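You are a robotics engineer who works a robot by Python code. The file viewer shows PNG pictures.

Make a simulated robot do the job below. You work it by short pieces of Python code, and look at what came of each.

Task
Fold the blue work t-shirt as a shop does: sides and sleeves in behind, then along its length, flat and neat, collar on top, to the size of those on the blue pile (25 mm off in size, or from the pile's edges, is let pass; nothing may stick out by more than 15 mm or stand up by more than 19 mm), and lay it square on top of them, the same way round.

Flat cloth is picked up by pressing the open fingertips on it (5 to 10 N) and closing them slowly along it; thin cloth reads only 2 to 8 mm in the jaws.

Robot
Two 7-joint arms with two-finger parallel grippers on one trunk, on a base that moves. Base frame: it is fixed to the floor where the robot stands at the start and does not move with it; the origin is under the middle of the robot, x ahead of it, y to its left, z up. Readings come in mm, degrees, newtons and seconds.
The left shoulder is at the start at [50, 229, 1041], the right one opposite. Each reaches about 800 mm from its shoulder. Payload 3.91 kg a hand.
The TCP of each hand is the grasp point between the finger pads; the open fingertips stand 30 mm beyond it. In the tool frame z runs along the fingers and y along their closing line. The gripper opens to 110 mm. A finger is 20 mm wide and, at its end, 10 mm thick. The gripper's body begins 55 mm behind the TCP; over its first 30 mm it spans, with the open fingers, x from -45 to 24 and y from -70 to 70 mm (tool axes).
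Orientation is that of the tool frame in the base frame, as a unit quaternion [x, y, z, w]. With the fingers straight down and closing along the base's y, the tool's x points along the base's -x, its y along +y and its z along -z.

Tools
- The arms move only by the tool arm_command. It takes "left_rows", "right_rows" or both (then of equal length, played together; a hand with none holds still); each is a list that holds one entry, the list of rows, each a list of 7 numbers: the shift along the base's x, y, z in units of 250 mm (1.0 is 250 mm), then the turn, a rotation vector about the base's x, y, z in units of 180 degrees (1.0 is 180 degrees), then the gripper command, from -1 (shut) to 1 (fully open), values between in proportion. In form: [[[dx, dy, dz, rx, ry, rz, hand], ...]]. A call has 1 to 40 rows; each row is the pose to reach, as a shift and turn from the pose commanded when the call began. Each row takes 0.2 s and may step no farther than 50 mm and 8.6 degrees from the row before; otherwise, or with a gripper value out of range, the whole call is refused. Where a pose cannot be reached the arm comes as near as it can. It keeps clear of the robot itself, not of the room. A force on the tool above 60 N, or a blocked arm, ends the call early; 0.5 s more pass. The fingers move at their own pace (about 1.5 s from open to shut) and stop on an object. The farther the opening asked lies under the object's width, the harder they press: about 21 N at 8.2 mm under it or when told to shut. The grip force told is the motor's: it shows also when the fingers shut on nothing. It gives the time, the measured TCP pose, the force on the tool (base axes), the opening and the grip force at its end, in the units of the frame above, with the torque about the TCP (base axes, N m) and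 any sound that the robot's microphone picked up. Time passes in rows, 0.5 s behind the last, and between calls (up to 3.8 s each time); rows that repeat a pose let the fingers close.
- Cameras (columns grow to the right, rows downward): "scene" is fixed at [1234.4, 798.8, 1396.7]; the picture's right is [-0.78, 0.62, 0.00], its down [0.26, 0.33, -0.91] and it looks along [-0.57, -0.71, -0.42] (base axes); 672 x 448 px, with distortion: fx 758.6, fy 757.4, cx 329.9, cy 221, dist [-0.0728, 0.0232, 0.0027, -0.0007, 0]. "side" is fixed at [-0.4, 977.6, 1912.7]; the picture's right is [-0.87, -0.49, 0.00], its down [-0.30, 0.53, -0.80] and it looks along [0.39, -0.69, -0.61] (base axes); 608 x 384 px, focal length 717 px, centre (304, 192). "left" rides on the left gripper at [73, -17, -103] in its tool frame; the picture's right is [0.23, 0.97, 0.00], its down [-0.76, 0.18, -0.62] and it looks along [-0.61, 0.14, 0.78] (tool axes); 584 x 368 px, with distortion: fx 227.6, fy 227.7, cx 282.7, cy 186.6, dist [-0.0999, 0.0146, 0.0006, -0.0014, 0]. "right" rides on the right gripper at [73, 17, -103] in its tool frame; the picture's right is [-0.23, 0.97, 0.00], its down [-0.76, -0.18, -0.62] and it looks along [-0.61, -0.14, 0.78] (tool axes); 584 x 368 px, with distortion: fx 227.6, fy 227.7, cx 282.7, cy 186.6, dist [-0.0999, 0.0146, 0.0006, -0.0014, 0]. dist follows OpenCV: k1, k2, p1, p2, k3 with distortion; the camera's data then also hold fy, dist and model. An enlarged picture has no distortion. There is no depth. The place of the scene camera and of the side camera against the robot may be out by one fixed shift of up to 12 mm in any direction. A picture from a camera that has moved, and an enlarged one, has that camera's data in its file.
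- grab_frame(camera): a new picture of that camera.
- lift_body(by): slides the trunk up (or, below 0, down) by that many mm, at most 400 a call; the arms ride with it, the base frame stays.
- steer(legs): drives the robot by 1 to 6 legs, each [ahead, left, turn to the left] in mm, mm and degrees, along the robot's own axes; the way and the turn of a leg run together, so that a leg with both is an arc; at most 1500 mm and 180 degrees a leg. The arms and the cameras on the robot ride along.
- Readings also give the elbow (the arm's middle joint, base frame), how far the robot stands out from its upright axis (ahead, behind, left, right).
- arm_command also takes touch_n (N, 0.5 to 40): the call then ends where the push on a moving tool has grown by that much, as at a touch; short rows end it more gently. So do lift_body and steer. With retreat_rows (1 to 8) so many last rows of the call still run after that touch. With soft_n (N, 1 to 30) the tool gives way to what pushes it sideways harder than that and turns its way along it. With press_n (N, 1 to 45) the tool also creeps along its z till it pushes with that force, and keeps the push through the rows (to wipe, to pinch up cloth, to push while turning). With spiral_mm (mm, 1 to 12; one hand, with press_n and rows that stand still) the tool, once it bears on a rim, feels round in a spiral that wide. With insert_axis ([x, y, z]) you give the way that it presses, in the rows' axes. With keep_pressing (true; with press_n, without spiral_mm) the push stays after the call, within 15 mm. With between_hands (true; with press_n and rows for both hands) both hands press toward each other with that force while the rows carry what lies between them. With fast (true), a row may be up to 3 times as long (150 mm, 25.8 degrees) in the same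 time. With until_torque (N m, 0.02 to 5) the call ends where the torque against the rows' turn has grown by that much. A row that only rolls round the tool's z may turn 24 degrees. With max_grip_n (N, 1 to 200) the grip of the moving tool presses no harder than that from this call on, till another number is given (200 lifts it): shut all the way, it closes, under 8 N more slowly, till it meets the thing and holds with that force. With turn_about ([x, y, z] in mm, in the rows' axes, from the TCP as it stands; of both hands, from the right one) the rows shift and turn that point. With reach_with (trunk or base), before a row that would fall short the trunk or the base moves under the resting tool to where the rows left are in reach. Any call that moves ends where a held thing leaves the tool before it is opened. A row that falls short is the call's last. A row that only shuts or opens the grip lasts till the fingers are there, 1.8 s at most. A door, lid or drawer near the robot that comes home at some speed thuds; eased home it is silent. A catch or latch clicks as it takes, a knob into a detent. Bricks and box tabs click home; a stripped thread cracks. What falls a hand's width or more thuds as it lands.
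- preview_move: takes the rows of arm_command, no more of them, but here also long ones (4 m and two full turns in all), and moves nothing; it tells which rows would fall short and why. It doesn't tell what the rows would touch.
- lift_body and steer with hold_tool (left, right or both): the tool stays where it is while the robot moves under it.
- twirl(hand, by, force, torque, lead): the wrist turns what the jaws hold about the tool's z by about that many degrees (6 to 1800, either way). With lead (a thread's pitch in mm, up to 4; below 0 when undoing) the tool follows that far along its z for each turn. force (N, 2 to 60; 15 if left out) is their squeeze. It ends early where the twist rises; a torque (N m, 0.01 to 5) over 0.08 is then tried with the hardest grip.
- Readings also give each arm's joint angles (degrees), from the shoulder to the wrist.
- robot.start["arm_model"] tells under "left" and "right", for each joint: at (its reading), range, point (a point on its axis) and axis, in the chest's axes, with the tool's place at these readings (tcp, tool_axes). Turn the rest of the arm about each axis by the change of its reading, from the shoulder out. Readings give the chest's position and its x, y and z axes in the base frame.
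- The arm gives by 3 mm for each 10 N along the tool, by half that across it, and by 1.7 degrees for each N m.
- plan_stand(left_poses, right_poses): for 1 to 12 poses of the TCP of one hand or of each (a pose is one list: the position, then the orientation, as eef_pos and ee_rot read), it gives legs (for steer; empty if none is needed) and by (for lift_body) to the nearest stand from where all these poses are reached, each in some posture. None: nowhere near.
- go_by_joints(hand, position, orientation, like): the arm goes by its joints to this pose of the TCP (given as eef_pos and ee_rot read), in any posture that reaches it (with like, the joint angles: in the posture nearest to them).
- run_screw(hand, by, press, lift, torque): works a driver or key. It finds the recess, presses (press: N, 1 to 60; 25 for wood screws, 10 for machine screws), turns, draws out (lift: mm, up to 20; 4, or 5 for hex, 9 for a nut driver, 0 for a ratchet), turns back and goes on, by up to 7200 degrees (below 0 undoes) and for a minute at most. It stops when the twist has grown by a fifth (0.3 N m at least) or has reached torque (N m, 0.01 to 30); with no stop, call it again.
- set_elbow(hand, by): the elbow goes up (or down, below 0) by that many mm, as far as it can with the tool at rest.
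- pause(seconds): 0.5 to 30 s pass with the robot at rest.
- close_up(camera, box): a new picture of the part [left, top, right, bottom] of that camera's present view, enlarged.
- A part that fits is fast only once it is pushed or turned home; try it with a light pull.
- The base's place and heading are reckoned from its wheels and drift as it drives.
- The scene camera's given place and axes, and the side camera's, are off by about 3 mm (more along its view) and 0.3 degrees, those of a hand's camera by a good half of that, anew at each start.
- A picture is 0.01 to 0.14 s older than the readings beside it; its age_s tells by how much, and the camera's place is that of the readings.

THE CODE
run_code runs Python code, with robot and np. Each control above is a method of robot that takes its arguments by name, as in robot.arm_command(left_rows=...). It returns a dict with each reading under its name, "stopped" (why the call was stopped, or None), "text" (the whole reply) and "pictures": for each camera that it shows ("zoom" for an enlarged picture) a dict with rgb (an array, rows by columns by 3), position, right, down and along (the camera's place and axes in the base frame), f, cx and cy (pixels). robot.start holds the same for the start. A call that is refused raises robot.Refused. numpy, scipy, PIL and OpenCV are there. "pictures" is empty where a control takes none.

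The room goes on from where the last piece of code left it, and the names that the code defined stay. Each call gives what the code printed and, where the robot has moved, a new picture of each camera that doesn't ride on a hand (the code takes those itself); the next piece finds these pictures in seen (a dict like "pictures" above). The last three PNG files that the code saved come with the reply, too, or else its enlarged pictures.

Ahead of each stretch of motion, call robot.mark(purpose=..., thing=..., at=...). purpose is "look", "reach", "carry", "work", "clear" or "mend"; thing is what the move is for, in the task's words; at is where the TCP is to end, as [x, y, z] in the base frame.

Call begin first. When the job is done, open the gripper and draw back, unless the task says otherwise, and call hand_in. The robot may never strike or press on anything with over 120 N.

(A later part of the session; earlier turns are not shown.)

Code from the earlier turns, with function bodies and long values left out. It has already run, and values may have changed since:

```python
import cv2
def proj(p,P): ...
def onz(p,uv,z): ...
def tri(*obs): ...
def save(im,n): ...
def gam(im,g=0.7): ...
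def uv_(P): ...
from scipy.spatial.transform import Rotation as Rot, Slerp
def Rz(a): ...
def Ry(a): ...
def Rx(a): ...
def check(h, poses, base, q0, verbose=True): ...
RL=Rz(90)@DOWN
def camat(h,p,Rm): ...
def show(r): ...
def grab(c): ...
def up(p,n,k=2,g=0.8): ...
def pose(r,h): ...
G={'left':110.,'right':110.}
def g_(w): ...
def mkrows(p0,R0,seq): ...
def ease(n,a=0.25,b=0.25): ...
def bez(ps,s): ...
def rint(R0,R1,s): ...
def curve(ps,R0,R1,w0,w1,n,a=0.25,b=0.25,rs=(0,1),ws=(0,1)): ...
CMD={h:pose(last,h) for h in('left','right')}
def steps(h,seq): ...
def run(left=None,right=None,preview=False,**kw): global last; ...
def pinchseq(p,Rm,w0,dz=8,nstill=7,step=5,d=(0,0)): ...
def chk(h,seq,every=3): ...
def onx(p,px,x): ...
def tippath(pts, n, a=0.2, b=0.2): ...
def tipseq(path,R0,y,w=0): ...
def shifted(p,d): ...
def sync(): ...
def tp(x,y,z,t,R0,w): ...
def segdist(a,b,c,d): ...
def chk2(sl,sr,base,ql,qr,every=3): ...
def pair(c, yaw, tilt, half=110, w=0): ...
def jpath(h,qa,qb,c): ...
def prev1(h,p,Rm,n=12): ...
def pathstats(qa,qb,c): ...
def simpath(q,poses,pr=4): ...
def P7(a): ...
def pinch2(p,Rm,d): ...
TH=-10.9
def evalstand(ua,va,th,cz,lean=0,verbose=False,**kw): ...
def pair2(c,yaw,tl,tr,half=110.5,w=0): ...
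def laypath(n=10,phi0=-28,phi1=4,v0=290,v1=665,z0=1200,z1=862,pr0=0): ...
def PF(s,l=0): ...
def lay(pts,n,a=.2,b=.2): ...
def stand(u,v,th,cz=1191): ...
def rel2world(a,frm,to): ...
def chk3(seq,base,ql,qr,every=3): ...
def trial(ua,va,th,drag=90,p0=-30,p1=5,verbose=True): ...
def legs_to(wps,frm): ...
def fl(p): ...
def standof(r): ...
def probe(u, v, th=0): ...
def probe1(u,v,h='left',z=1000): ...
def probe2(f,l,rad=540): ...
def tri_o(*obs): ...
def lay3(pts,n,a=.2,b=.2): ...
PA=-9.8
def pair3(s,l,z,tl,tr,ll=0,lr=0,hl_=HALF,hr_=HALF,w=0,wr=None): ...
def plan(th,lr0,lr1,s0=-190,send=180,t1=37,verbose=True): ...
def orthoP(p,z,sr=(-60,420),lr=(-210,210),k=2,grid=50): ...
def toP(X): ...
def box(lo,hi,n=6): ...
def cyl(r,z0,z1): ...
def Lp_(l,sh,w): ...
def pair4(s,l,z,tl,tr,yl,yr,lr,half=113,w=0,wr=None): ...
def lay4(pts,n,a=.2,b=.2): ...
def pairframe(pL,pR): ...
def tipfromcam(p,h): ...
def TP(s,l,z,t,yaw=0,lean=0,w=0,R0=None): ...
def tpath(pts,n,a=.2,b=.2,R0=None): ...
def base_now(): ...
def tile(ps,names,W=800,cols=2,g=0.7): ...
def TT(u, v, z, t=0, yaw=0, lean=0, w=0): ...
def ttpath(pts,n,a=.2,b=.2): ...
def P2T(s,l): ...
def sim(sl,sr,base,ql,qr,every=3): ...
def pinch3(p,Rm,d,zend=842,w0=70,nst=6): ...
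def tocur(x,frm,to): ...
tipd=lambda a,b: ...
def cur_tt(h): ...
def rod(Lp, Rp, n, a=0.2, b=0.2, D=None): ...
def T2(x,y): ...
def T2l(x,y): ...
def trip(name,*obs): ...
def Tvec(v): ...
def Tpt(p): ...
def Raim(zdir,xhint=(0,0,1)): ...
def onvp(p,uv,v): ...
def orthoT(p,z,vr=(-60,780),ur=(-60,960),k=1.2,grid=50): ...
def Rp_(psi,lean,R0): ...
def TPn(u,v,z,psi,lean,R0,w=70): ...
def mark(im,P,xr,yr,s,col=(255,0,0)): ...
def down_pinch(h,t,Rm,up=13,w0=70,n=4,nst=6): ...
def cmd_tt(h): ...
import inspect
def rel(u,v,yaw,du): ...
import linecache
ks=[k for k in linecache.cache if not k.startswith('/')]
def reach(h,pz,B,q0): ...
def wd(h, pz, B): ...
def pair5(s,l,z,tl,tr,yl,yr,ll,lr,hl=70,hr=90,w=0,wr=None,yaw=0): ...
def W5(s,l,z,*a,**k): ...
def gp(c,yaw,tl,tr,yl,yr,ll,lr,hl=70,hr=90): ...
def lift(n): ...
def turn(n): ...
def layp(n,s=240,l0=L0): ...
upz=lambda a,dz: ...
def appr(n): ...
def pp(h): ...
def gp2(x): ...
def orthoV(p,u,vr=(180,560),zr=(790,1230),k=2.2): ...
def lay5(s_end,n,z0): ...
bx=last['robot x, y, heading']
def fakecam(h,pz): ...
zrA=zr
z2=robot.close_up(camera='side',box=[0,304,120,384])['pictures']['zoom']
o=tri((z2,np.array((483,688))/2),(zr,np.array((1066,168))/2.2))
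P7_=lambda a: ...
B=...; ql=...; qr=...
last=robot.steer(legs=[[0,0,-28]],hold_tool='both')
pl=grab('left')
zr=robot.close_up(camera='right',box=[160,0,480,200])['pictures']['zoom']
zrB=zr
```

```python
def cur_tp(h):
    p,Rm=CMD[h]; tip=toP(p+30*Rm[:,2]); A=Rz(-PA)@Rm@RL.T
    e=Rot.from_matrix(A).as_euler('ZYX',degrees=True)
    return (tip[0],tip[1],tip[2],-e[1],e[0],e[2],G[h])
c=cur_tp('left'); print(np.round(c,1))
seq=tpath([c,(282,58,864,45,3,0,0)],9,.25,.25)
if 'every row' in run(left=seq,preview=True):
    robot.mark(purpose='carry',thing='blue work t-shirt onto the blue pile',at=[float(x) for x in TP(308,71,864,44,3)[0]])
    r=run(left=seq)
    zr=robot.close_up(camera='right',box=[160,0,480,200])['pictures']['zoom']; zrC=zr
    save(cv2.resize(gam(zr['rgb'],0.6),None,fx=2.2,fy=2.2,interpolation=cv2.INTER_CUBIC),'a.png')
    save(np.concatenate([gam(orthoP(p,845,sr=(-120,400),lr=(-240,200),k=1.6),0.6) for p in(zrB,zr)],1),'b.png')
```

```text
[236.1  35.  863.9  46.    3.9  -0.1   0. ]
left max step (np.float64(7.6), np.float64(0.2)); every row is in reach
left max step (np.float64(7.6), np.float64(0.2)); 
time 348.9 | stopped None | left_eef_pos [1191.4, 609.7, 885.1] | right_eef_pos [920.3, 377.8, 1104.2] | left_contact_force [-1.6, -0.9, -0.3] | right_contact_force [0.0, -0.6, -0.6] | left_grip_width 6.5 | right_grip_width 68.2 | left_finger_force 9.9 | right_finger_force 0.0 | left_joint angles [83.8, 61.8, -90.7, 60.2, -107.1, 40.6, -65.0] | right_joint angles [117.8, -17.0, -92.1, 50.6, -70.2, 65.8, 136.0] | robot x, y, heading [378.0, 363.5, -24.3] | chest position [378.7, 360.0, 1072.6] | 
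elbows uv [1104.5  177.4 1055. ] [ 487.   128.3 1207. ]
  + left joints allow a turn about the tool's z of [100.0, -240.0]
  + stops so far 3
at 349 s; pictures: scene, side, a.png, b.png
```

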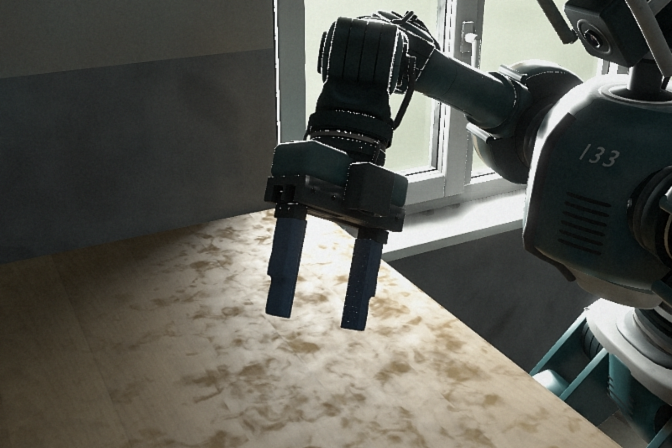

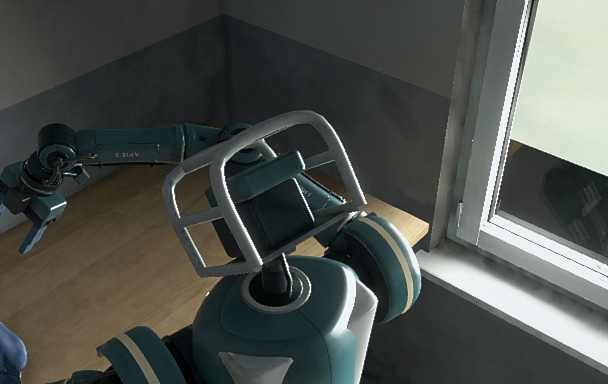

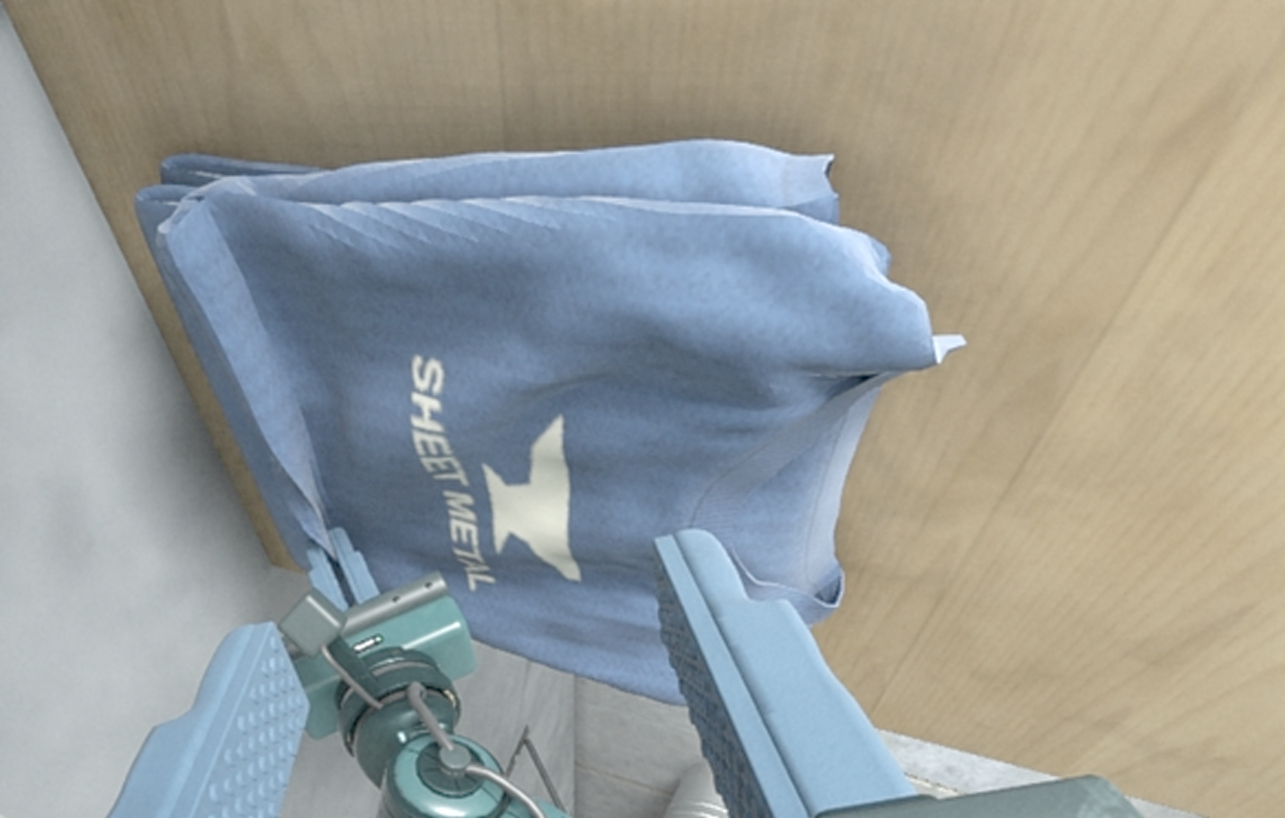

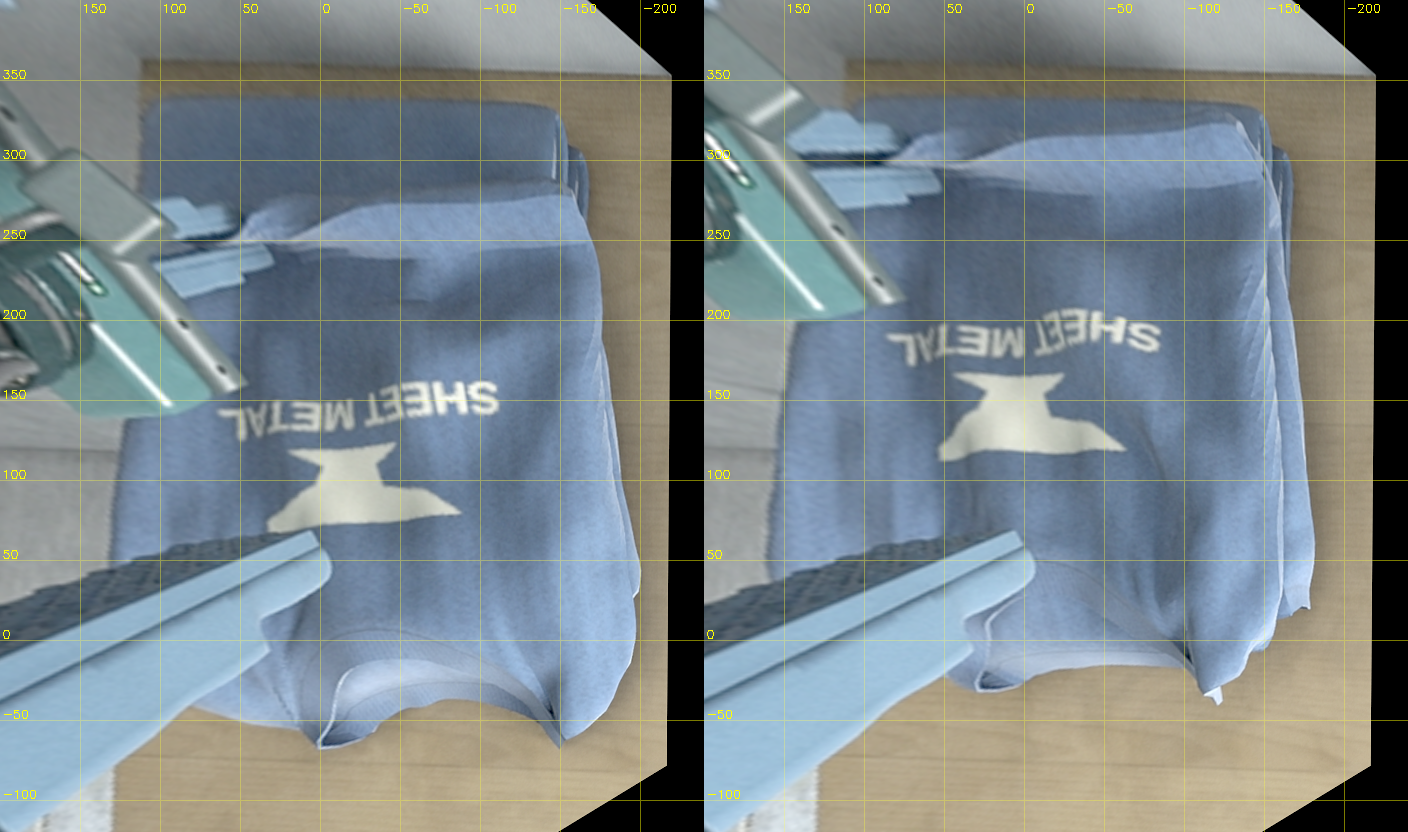

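```python
c=cur_tp('left')
seq=tpath([c,(317,71,864,45,2,0,0)],8,.25,.3)
print(wd('left',seq[-1],base_now()))
if 'every row' in run(left=seq,preview=True):
    robot.mark(purpose='carry',thing='blue work t-shirt onto the blue pile',at=[float(x) for x in seq[-1][0]])
    r=run(left=seq)
    zr=robot.close_up(camera='right',box=[140,0,460,200])['pictures']['zoom']; zrD=zr
    pl=grab('left')
    save(cv2.resize(gam(zr['rgb'],0.6),None,fx=2.2,fy=2.2,interpolation=cv2.INTER_CUBIC),'a.png')
    save(np.concatenate([gam(orthoP(zr,z,sr=(-80,400),lr=(-220,220),k=1.6),0.6) for z in(830,858)],1),'b.png')
    z2=robot.close_up(camera='side',box=[0,320,96,384])['pictures']['zoom']
    save(np.concatenate([cv2.resize(gam(pl['rgb'],0.6),(912,576),interpolation=cv2.INTER_CUBIC),cv2.resize(gam(z2['rgb'],0.6),(912,576),interpolation=cv2.INTER_CUBIC)],1),'c.png')
```

```text
586.1536520865362
left max step (np.float64(6.4), np.float64(0.2)); every row is in reach
left max step (np.float64(6.4), np.float64(0.2)); 
time 351.1 | stopped None | left_eef_pos [1228.0, 616.7, 885.7] | right_eef_pos [920.4, 377.8, 1104.1] | left_contact_force [-1.2, -0.8, -0.4] | right_contact_force [-0.2, -0.8, -0.7] | left_grip_width 6.5 | right_grip_width 68.2 | left_finger_force 9.7 | right_finger_force 0.1 | left_joint angles [82.6, 52.6, -86.9, 40.7, -96.1, 40.2, -82.7] | right_joint angles [117.8, -17.0, -92.1, 50.6, -70.2, 65.8, 136.0] | robot x, y, heading [378.0, 363.5, -24.3] | chest position [378.7, 360.0, 1072.6] | 
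elbows uv [1066.   209.  1047.8] [ 487.   128.3 1207. ]
  + left joints allow a turn about the tool's z of [90.0, -250.0]
  + stops so far 3
at 351 s; pictures: scene, side, a.png, b.png, c.png
```

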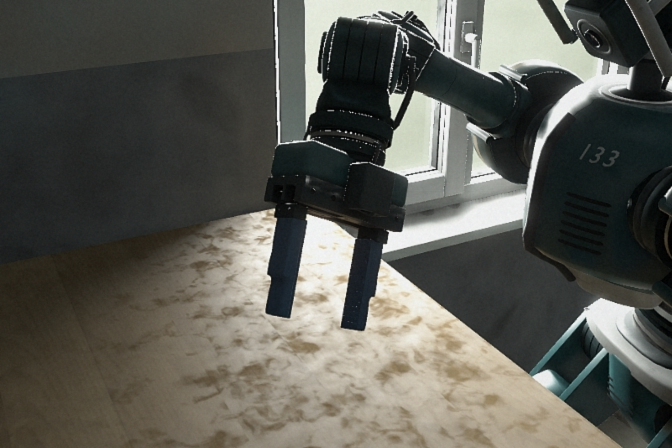

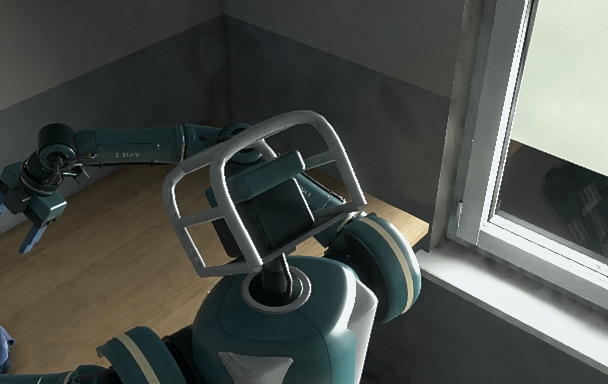

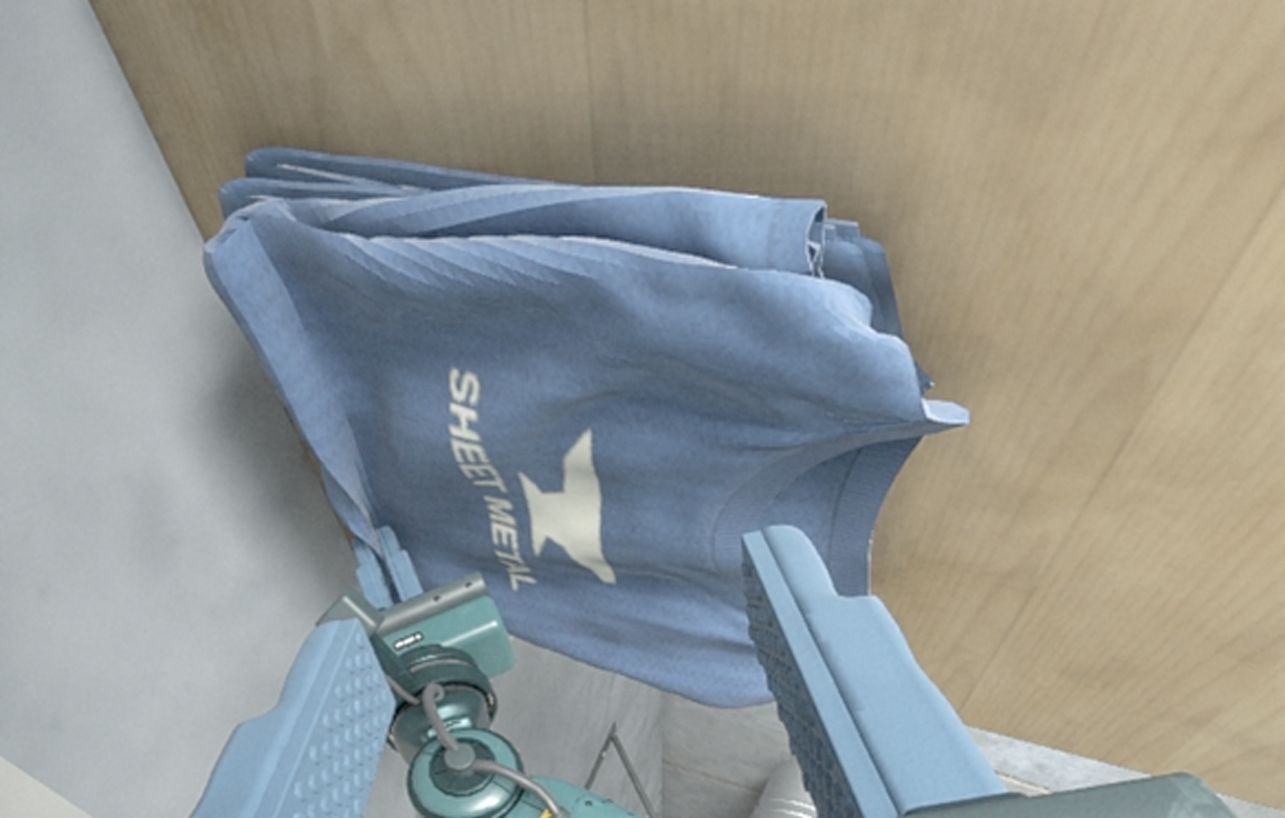

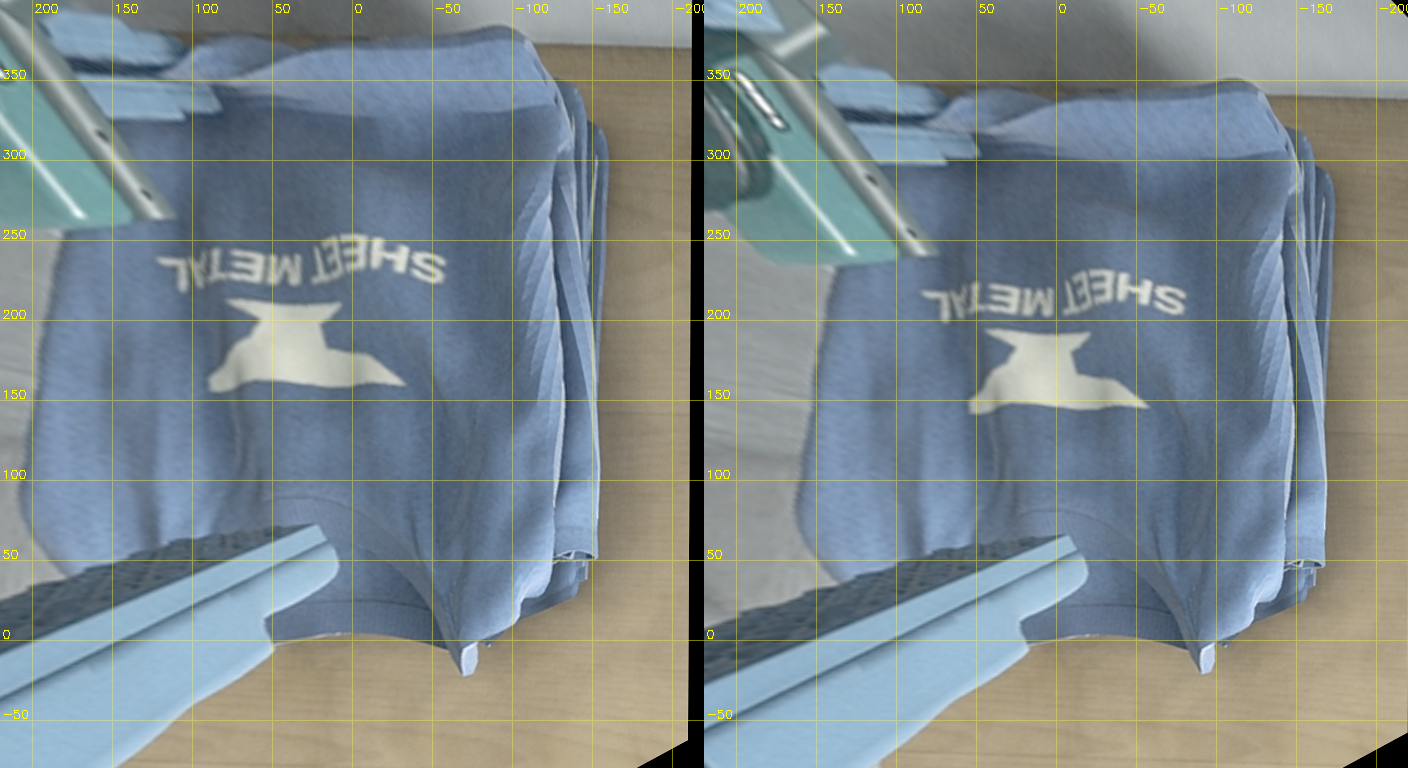

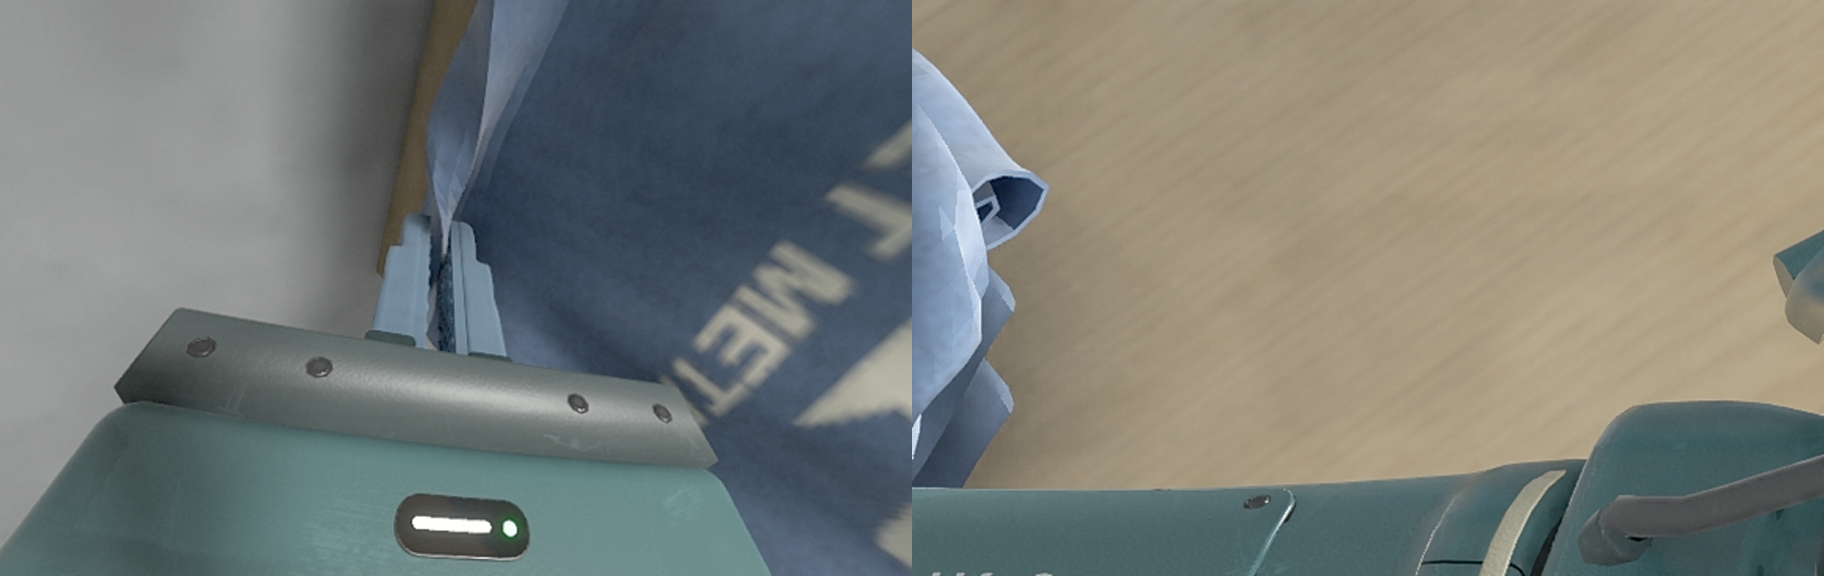

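```python
c=cur_tp('left'); print(np.round(c,1))
seq=[TP(320,72,864,45,2,0,0),TP(323,73,864,45,2,0,0),TP(325,73,867,45,2,0,18),TP(327,73,870,45,2,0,30),TP(327,73,872,45,2,0,34)]
seq+=tpath([(327,73,872,45,2,0,34),(325,76,915,45,2,0,44),(290,95,975,40,2,-5,56),(215,130,1030,28,1,-13,66),(165,150,1050,20,0,-18,70)],14,.25,.3)
print([round(wd('left',x,base_now())) for x in seq])
q=fakecam('left',seq[-1]); print(toP(q['position']),proj(q,np.array([np.r_[PF(s,l),855] for s,l in[(0,0),(0,150),(350,0),(350,150),(175,-140)]])))
if 'every row' in run(left=seq,preview=True):
    robot.mark(purpose='clear',thing='blue work t-shirt',at=[float(x) for x in seq[-1][0]])
    r=run(left=seq)
    zr=robot.close_up(camera='right',box=[140,0,460,200])['pictures']['zoom']; zrE=zr
    pl=grab('left'); plE=pl; prE=grab('right')
    save(cv2.resize(gam(zr['rgb'],0.6),None,fx=2.2,fy=2.2,interpolation=cv2.INTER_CUBIC),'a.png')
    save(cv2.resize(gam(pl['rgb'],0.6),None,fx=2.2,fy=2.2,interpolation=cv2.INTER_CUBIC),'b.png')
    save(np.concatenate([gam(orthoP(p,855,sr=(-80,400),lr=(-220,220),k=1.6),0.6) for p in(pl,zr)],1),'c.png')
```

```text
[317.  71. 864.  45.   2.   0.   0.]
[589, 592, 594, 596, 596, 595, 594, 593, 592, 591, 591, 593, 596, 601, 606, 610, 613, 615, 616]
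[ 130.   121.7 1195.9] [[475.9  51.9]
 [431.5 165.7]
 [222.6   6.4]
 [208.4 107. ]
 [368.3 -95.8]]
left max step (np.float64(28.4), np.float64(4.3)); left hand would fall short: row 17, 18, 19 (row 17: the arm is stretched; short by 7.0 mm and 1.0 degrees; the last pose is in reach with the trunk moved by 50.0 mm; with reach_with the robot looks for a place from which the rows are in reach)
at 351 s; pictures: scene, side
```

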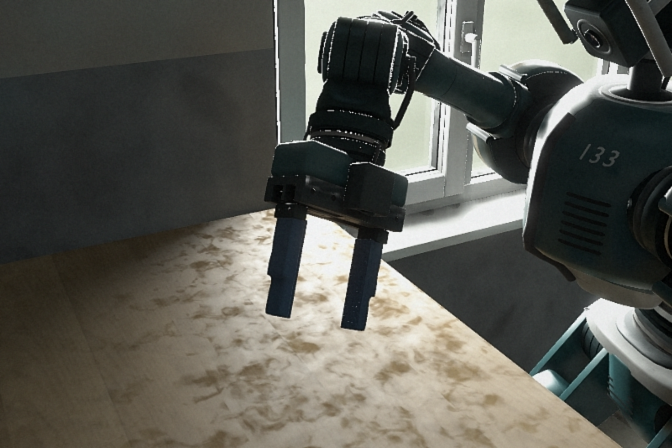

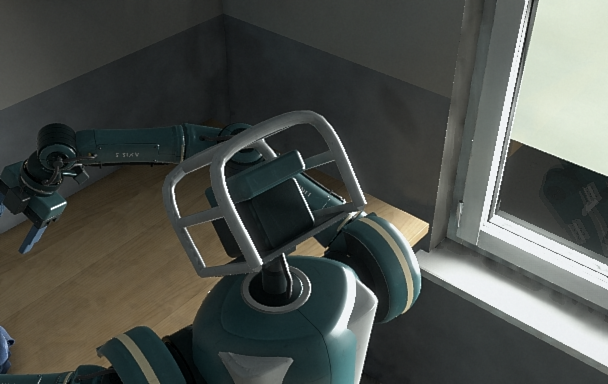

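```python
seq=[TP(320,72,864,45,2,0,0),TP(323,73,864,45,2,0,0),TP(325,73,867,45,2,0,18),TP(327,73,870,45,2,0,30),TP(327,73,872,45,2,0,34)]
seq+=tpath([(327,73,872,45,2,0,34),(325,76,915,45,2,0,44),(285,92,975,41,2,-5,56),(200,120,1030,32,1,-14,66),(140,135,1055,26,0,-21,70)],14,.25,.3)
print([round(wd('left',x,base_now())) for x in seq])
q=fakecam('left',seq[-1]); print(toP(q['position']),proj(q,np.array([np.r_[PF(s,l),855] for s,l in[(0,0),(0,150),(350,0),(350,150),(175,-140)]])))
if 'every row' in run(left=seq,preview=True):
    robot.mark(purpose='clear',thing='blue work t-shirt',at=[float(x) for x in seq[-1][0]])
    r=run(left=seq)
    zr=robot.close_up(camera='right',box=[140,0,460,200])['pictures']['zoom']; zrE=zr
    pl=grab('left'); plE=pl; prE=grab('right')
    save(cv2.resize(gam(zr['rgb'],0.6),None,fx=2.2,fy=2.2,interpolation=cv2.INTER_CUBIC),'a.png')
    save(cv2.resize(gam(pl['rgb'],0.6),None,fx=2.2,fy=2.2,interpolation=cv2.INTER_CUBIC),'b.png')
    save(np.concatenate([gam(orthoP(p,855,sr=(-80,400),lr=(-220,220),k=1.6),0.6) for p in(pl,zr)],1),'c.png')
```

```text
[589, 592, 594, 596, 596, 595, 594, 593, 591, 586, 582, 579, 577, 576, 576, 577, 577, 578, 578]
[  89.4  114.5 1197.6] [[465.5  67.2]
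 [424.9 180.9]
 [226.7  33.8]
 [213.  124. ]
 [355.2 -61. ]]
left max step (np.float64(30.4), np.float64(3.9)); every row is in reach
left max step (np.float64(30.4), np.float64(3.9)); 
time 355.7 | stopped None | left_eef_pos [1076.1, 719.9, 1080.8] | right_eef_pos [920.5, 377.8, 1104.0] | left_contact_force [-0.2, 0.2, -0.2] | right_contact_force [-0.3, -0.7, -0.7] | left_grip_width 70.5 | right_grip_width 68.2 | left_finger_force 0.1 | right_finger_force 0.0 | left_joint angles [107.9, 70.3, -76.0, 45.4, -81.8, 94.9, -101.6] | right_joint angles [117.7, -17.0, -92.1, 50.6, -70.2, 65.8, 136.0] | robot x, y, heading [378.0, 363.5, -24.3] | chest position [378.9, 360.0, 1072.6] | 
elbows uv [1136.2  135.7 1115. ] [ 487.   128.3 1207. ]
  + left joints allow a turn about the tool's z of [70.0, -270.0]
  + stops so far 3
at 356 s; pictures: scene, side, a.png, b.png, c.png
```

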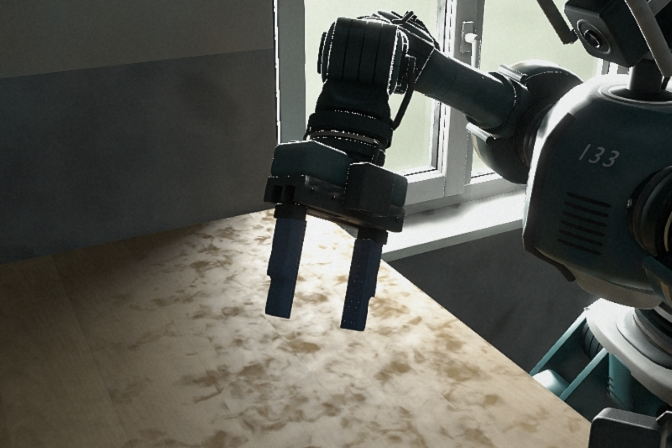

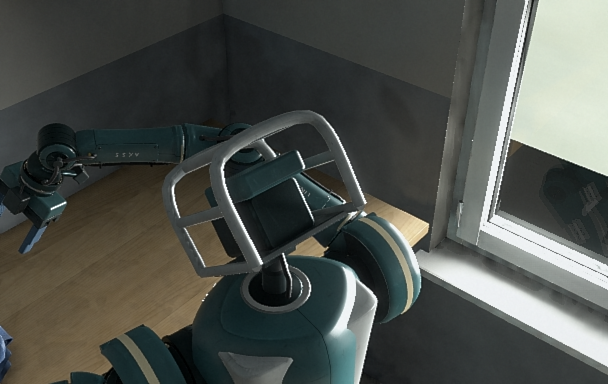

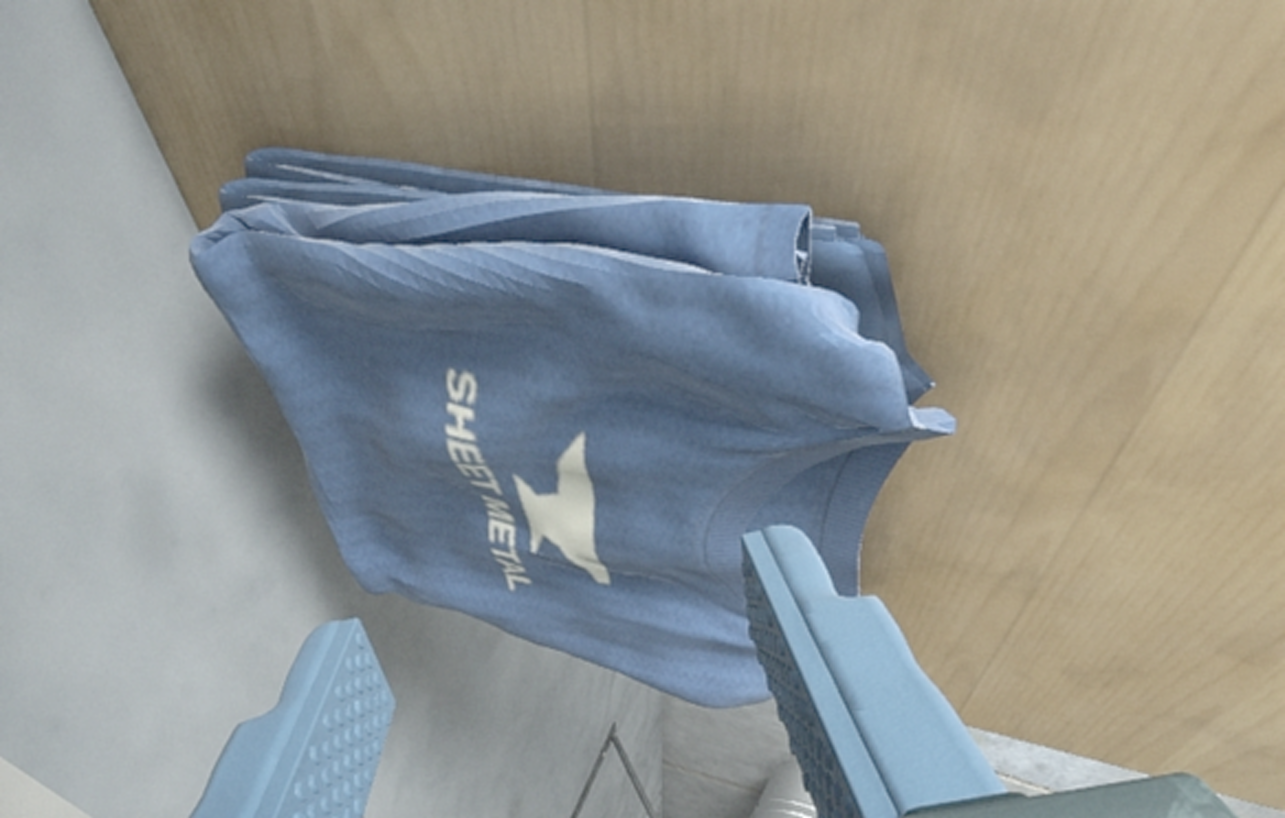

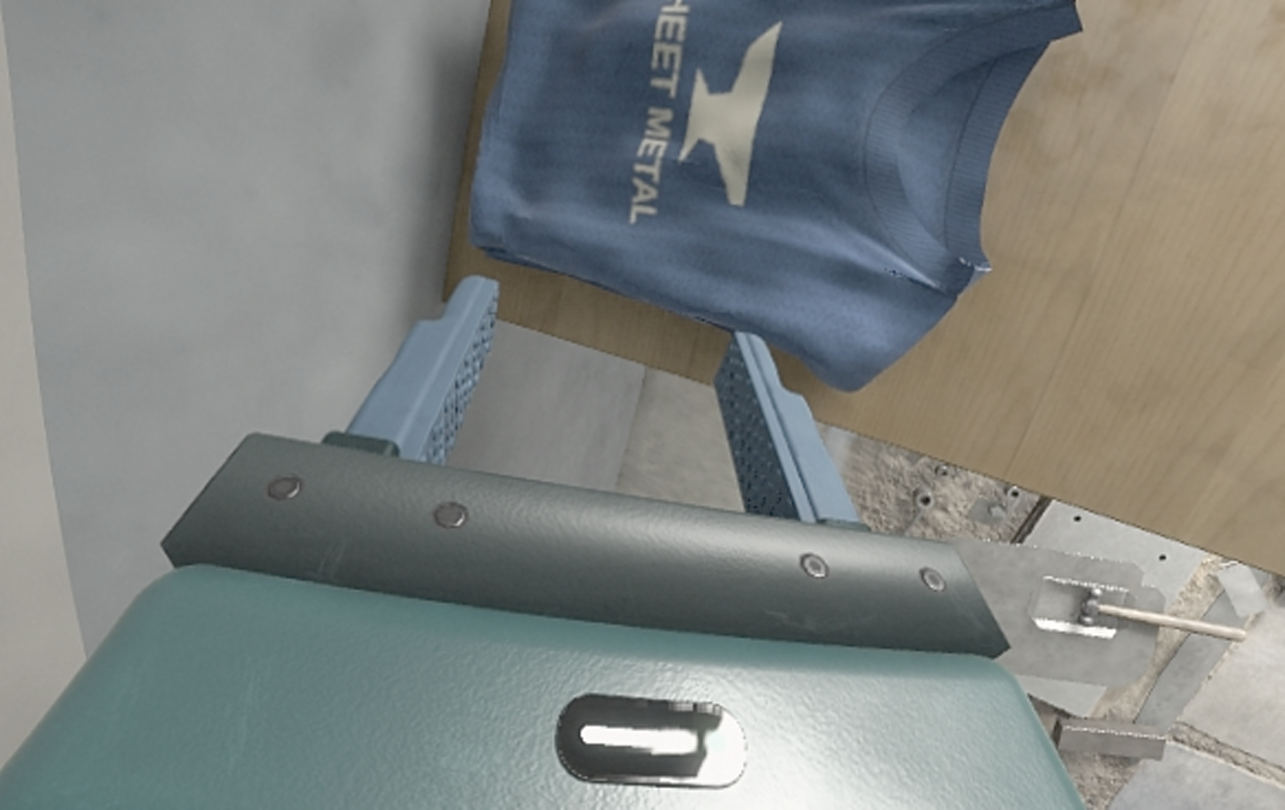

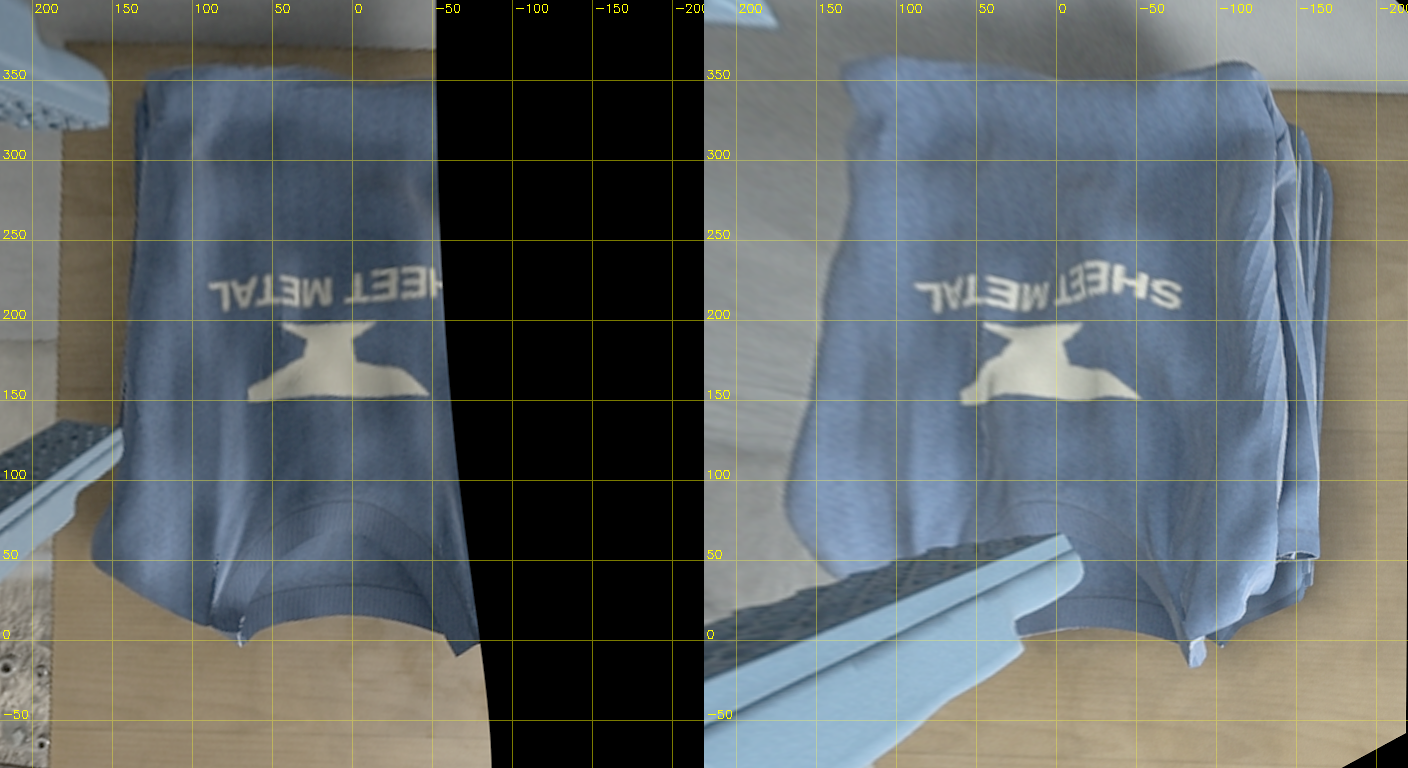

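```python
def tiles(cam,boxes): return [robot.close_up(camera=cam,box=b)['pictures']['zoom'] for b in boxes]
LT=tiles('left',[[200,0,360,100],[200,70,360,170],[340,0,500,100],[340,85,500,185]])
RT=tiles('right',[[180,25,310,107],[180,90,310,172],[280,30,410,112],[270,95,400,177]])
def mosaic(T,z,**kw):
    out=None
    for p in T:
        im=orthoP(p,z,grid=0,**kw)
        m=cv2.erode((im.sum(2)>0).astype('u1'),np.ones((7,7)))>0
        if out is None: out=np.zeros_like(im)
        out[m]=im[m]
    return out
def addgrid(im,sr,lr,k,g=50):
    im=np.ascontiguousarray(im); ov=im.copy(); H,W=im.shape[:2]
    for s in range(int(np.ceil(sr[0]/g)*g),int(sr[1]),g):
        r_=int((sr[1]-s)*k); cv2.line(ov,(0,r_),(W,r_),(255,255,0),1); [cv2.putText(x,str(s),(2,r_-2),0,0.4,(255,255,0),1) for x in(im,ov)]
    for l in range(int(np.ceil(lr[0]/g)*g),int(lr[1]),g):
        c=int((lr[1]-l)*k); cv2.line(ov,(c,0),(c,H),(255,255,0),1); [cv2.putText(x,str(l),(c+2,12),0,0.4,(255,255,0),1) for x in(im,ov)]
    return cv2.addWeighted(im,0.7,ov,0.3,0)
kw=dict(sr=(-40,390),lr=(-190,200),k=2.3)
save(addgrid(gam(mosaic(LT,855,**kw),0.55),**kw),'a.png')
save(addgrid(gam(mosaic(RT,855,**kw),0.65),**kw),'b.png')
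save(tile(LT,['','','',''],W=760,g=0.55),'c.png')
```

```text
at 356 s; pictures: a.png, b.png, c.png
```

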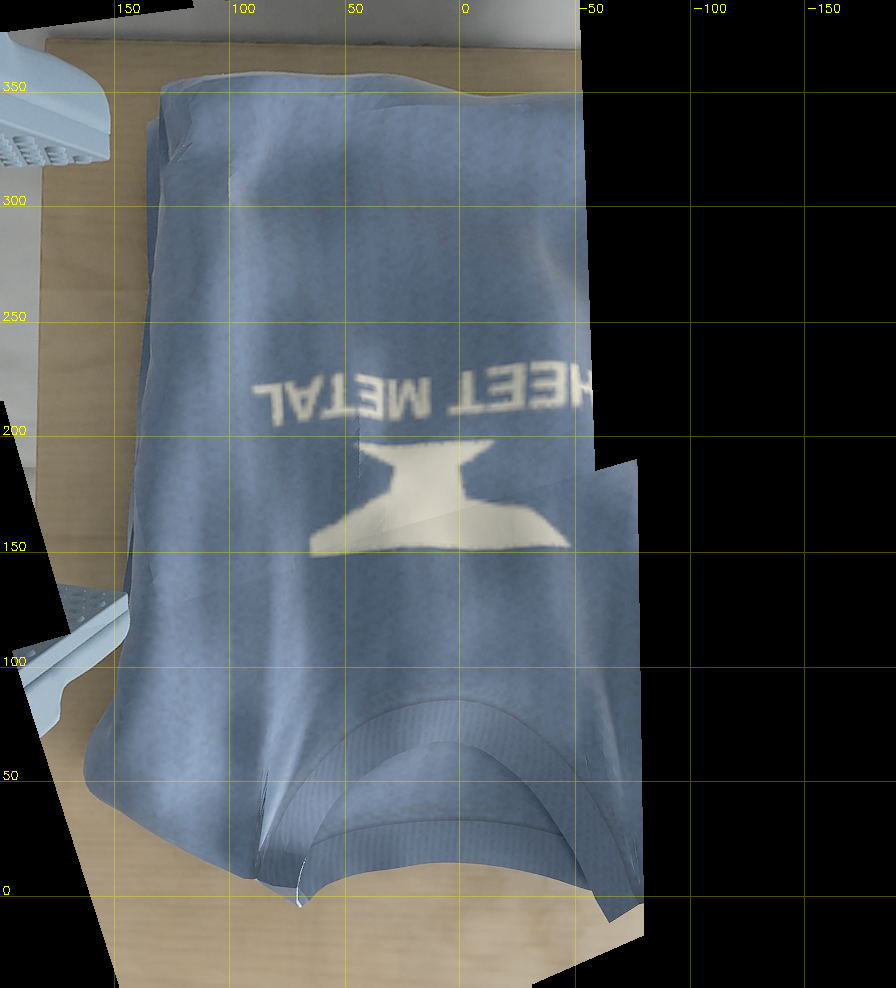

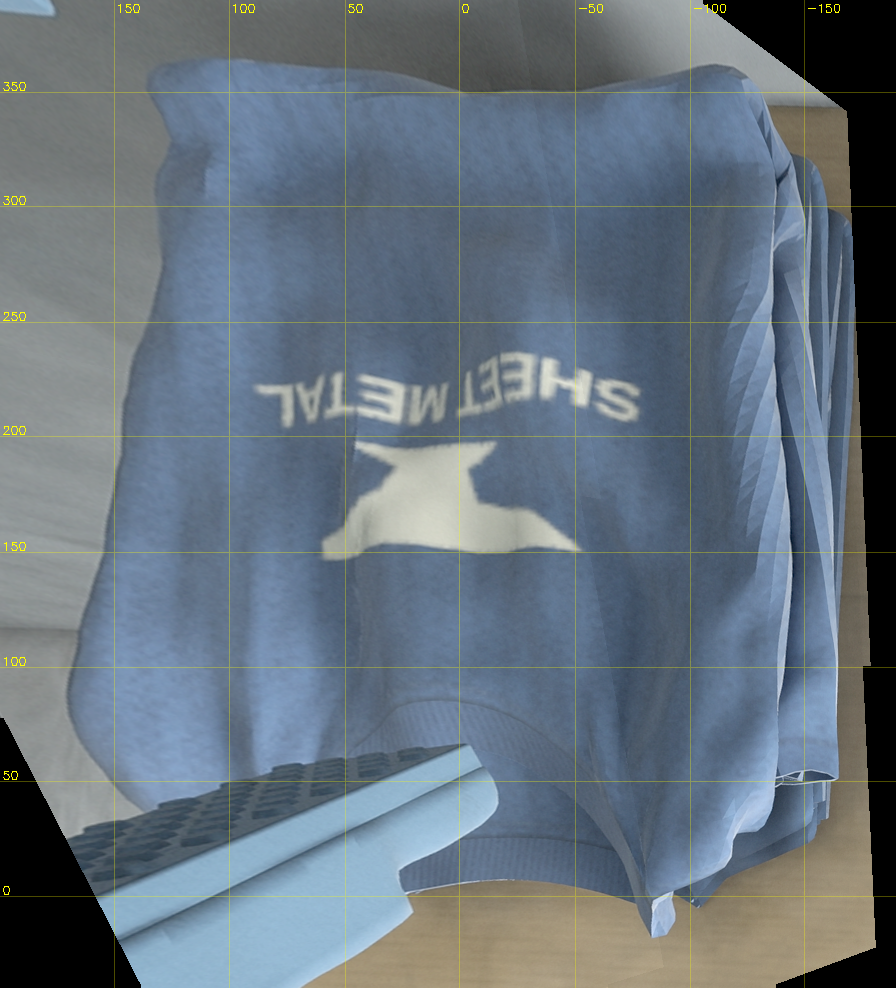

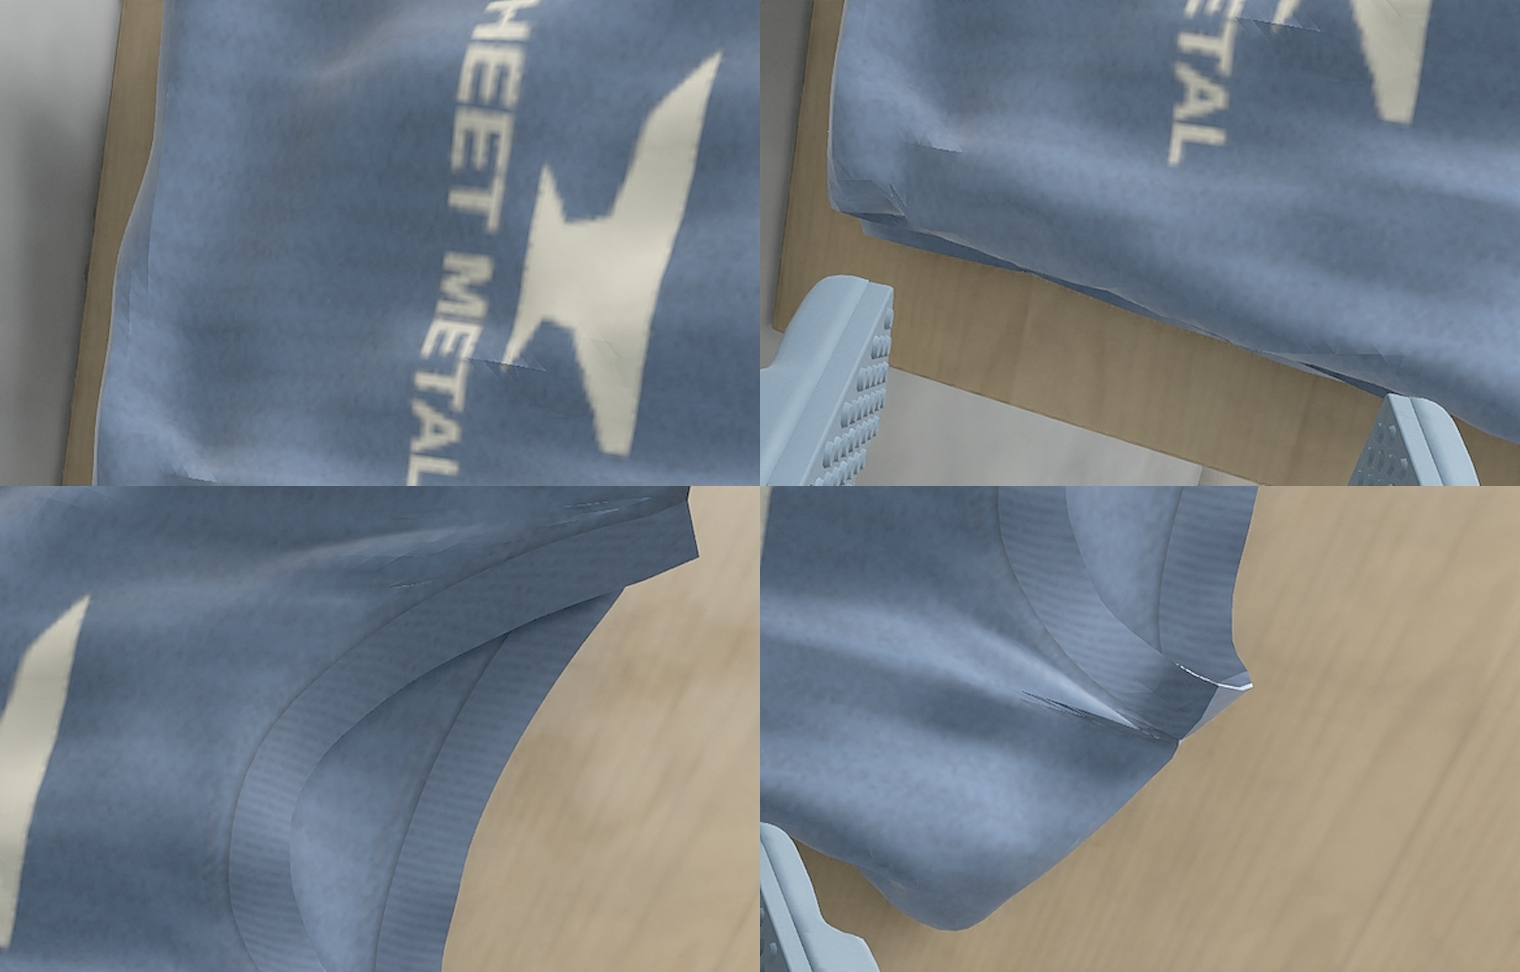

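```python
LT2=tiles('left',[[440,0,584,91],[420,100,584,203],[400,170,584,286]])
RT2=tiles('right',[[360,60,500,148],[350,120,490,208],[440,100,584,191]])
kw=dict(sr=(-260,60),lr=(-120,240),k=2.2)
A=mosaic(LT2,797,**kw); B=mosaic(RT2,797,**kw)
def hp(im,s1=1.2,s2=10):
    g=np.log(im.astype('f4').mean(2)+8); return cv2.GaussianBlur(g,(0,0),s1)-cv2.GaussianBlur(g,(0,0),s2)
v=lambda x:np.repeat(np.clip(128+x*3000,0,255).astype('u1')[...,None],3,2)
save(np.concatenate([np.concatenate([addgrid(A,**kw),addgrid(B,**kw)],1),np.concatenate([v(hp(A)),v(hp(B))],1)],0),'a.png')
```

```text
at 356 s; pictures: a.png
```

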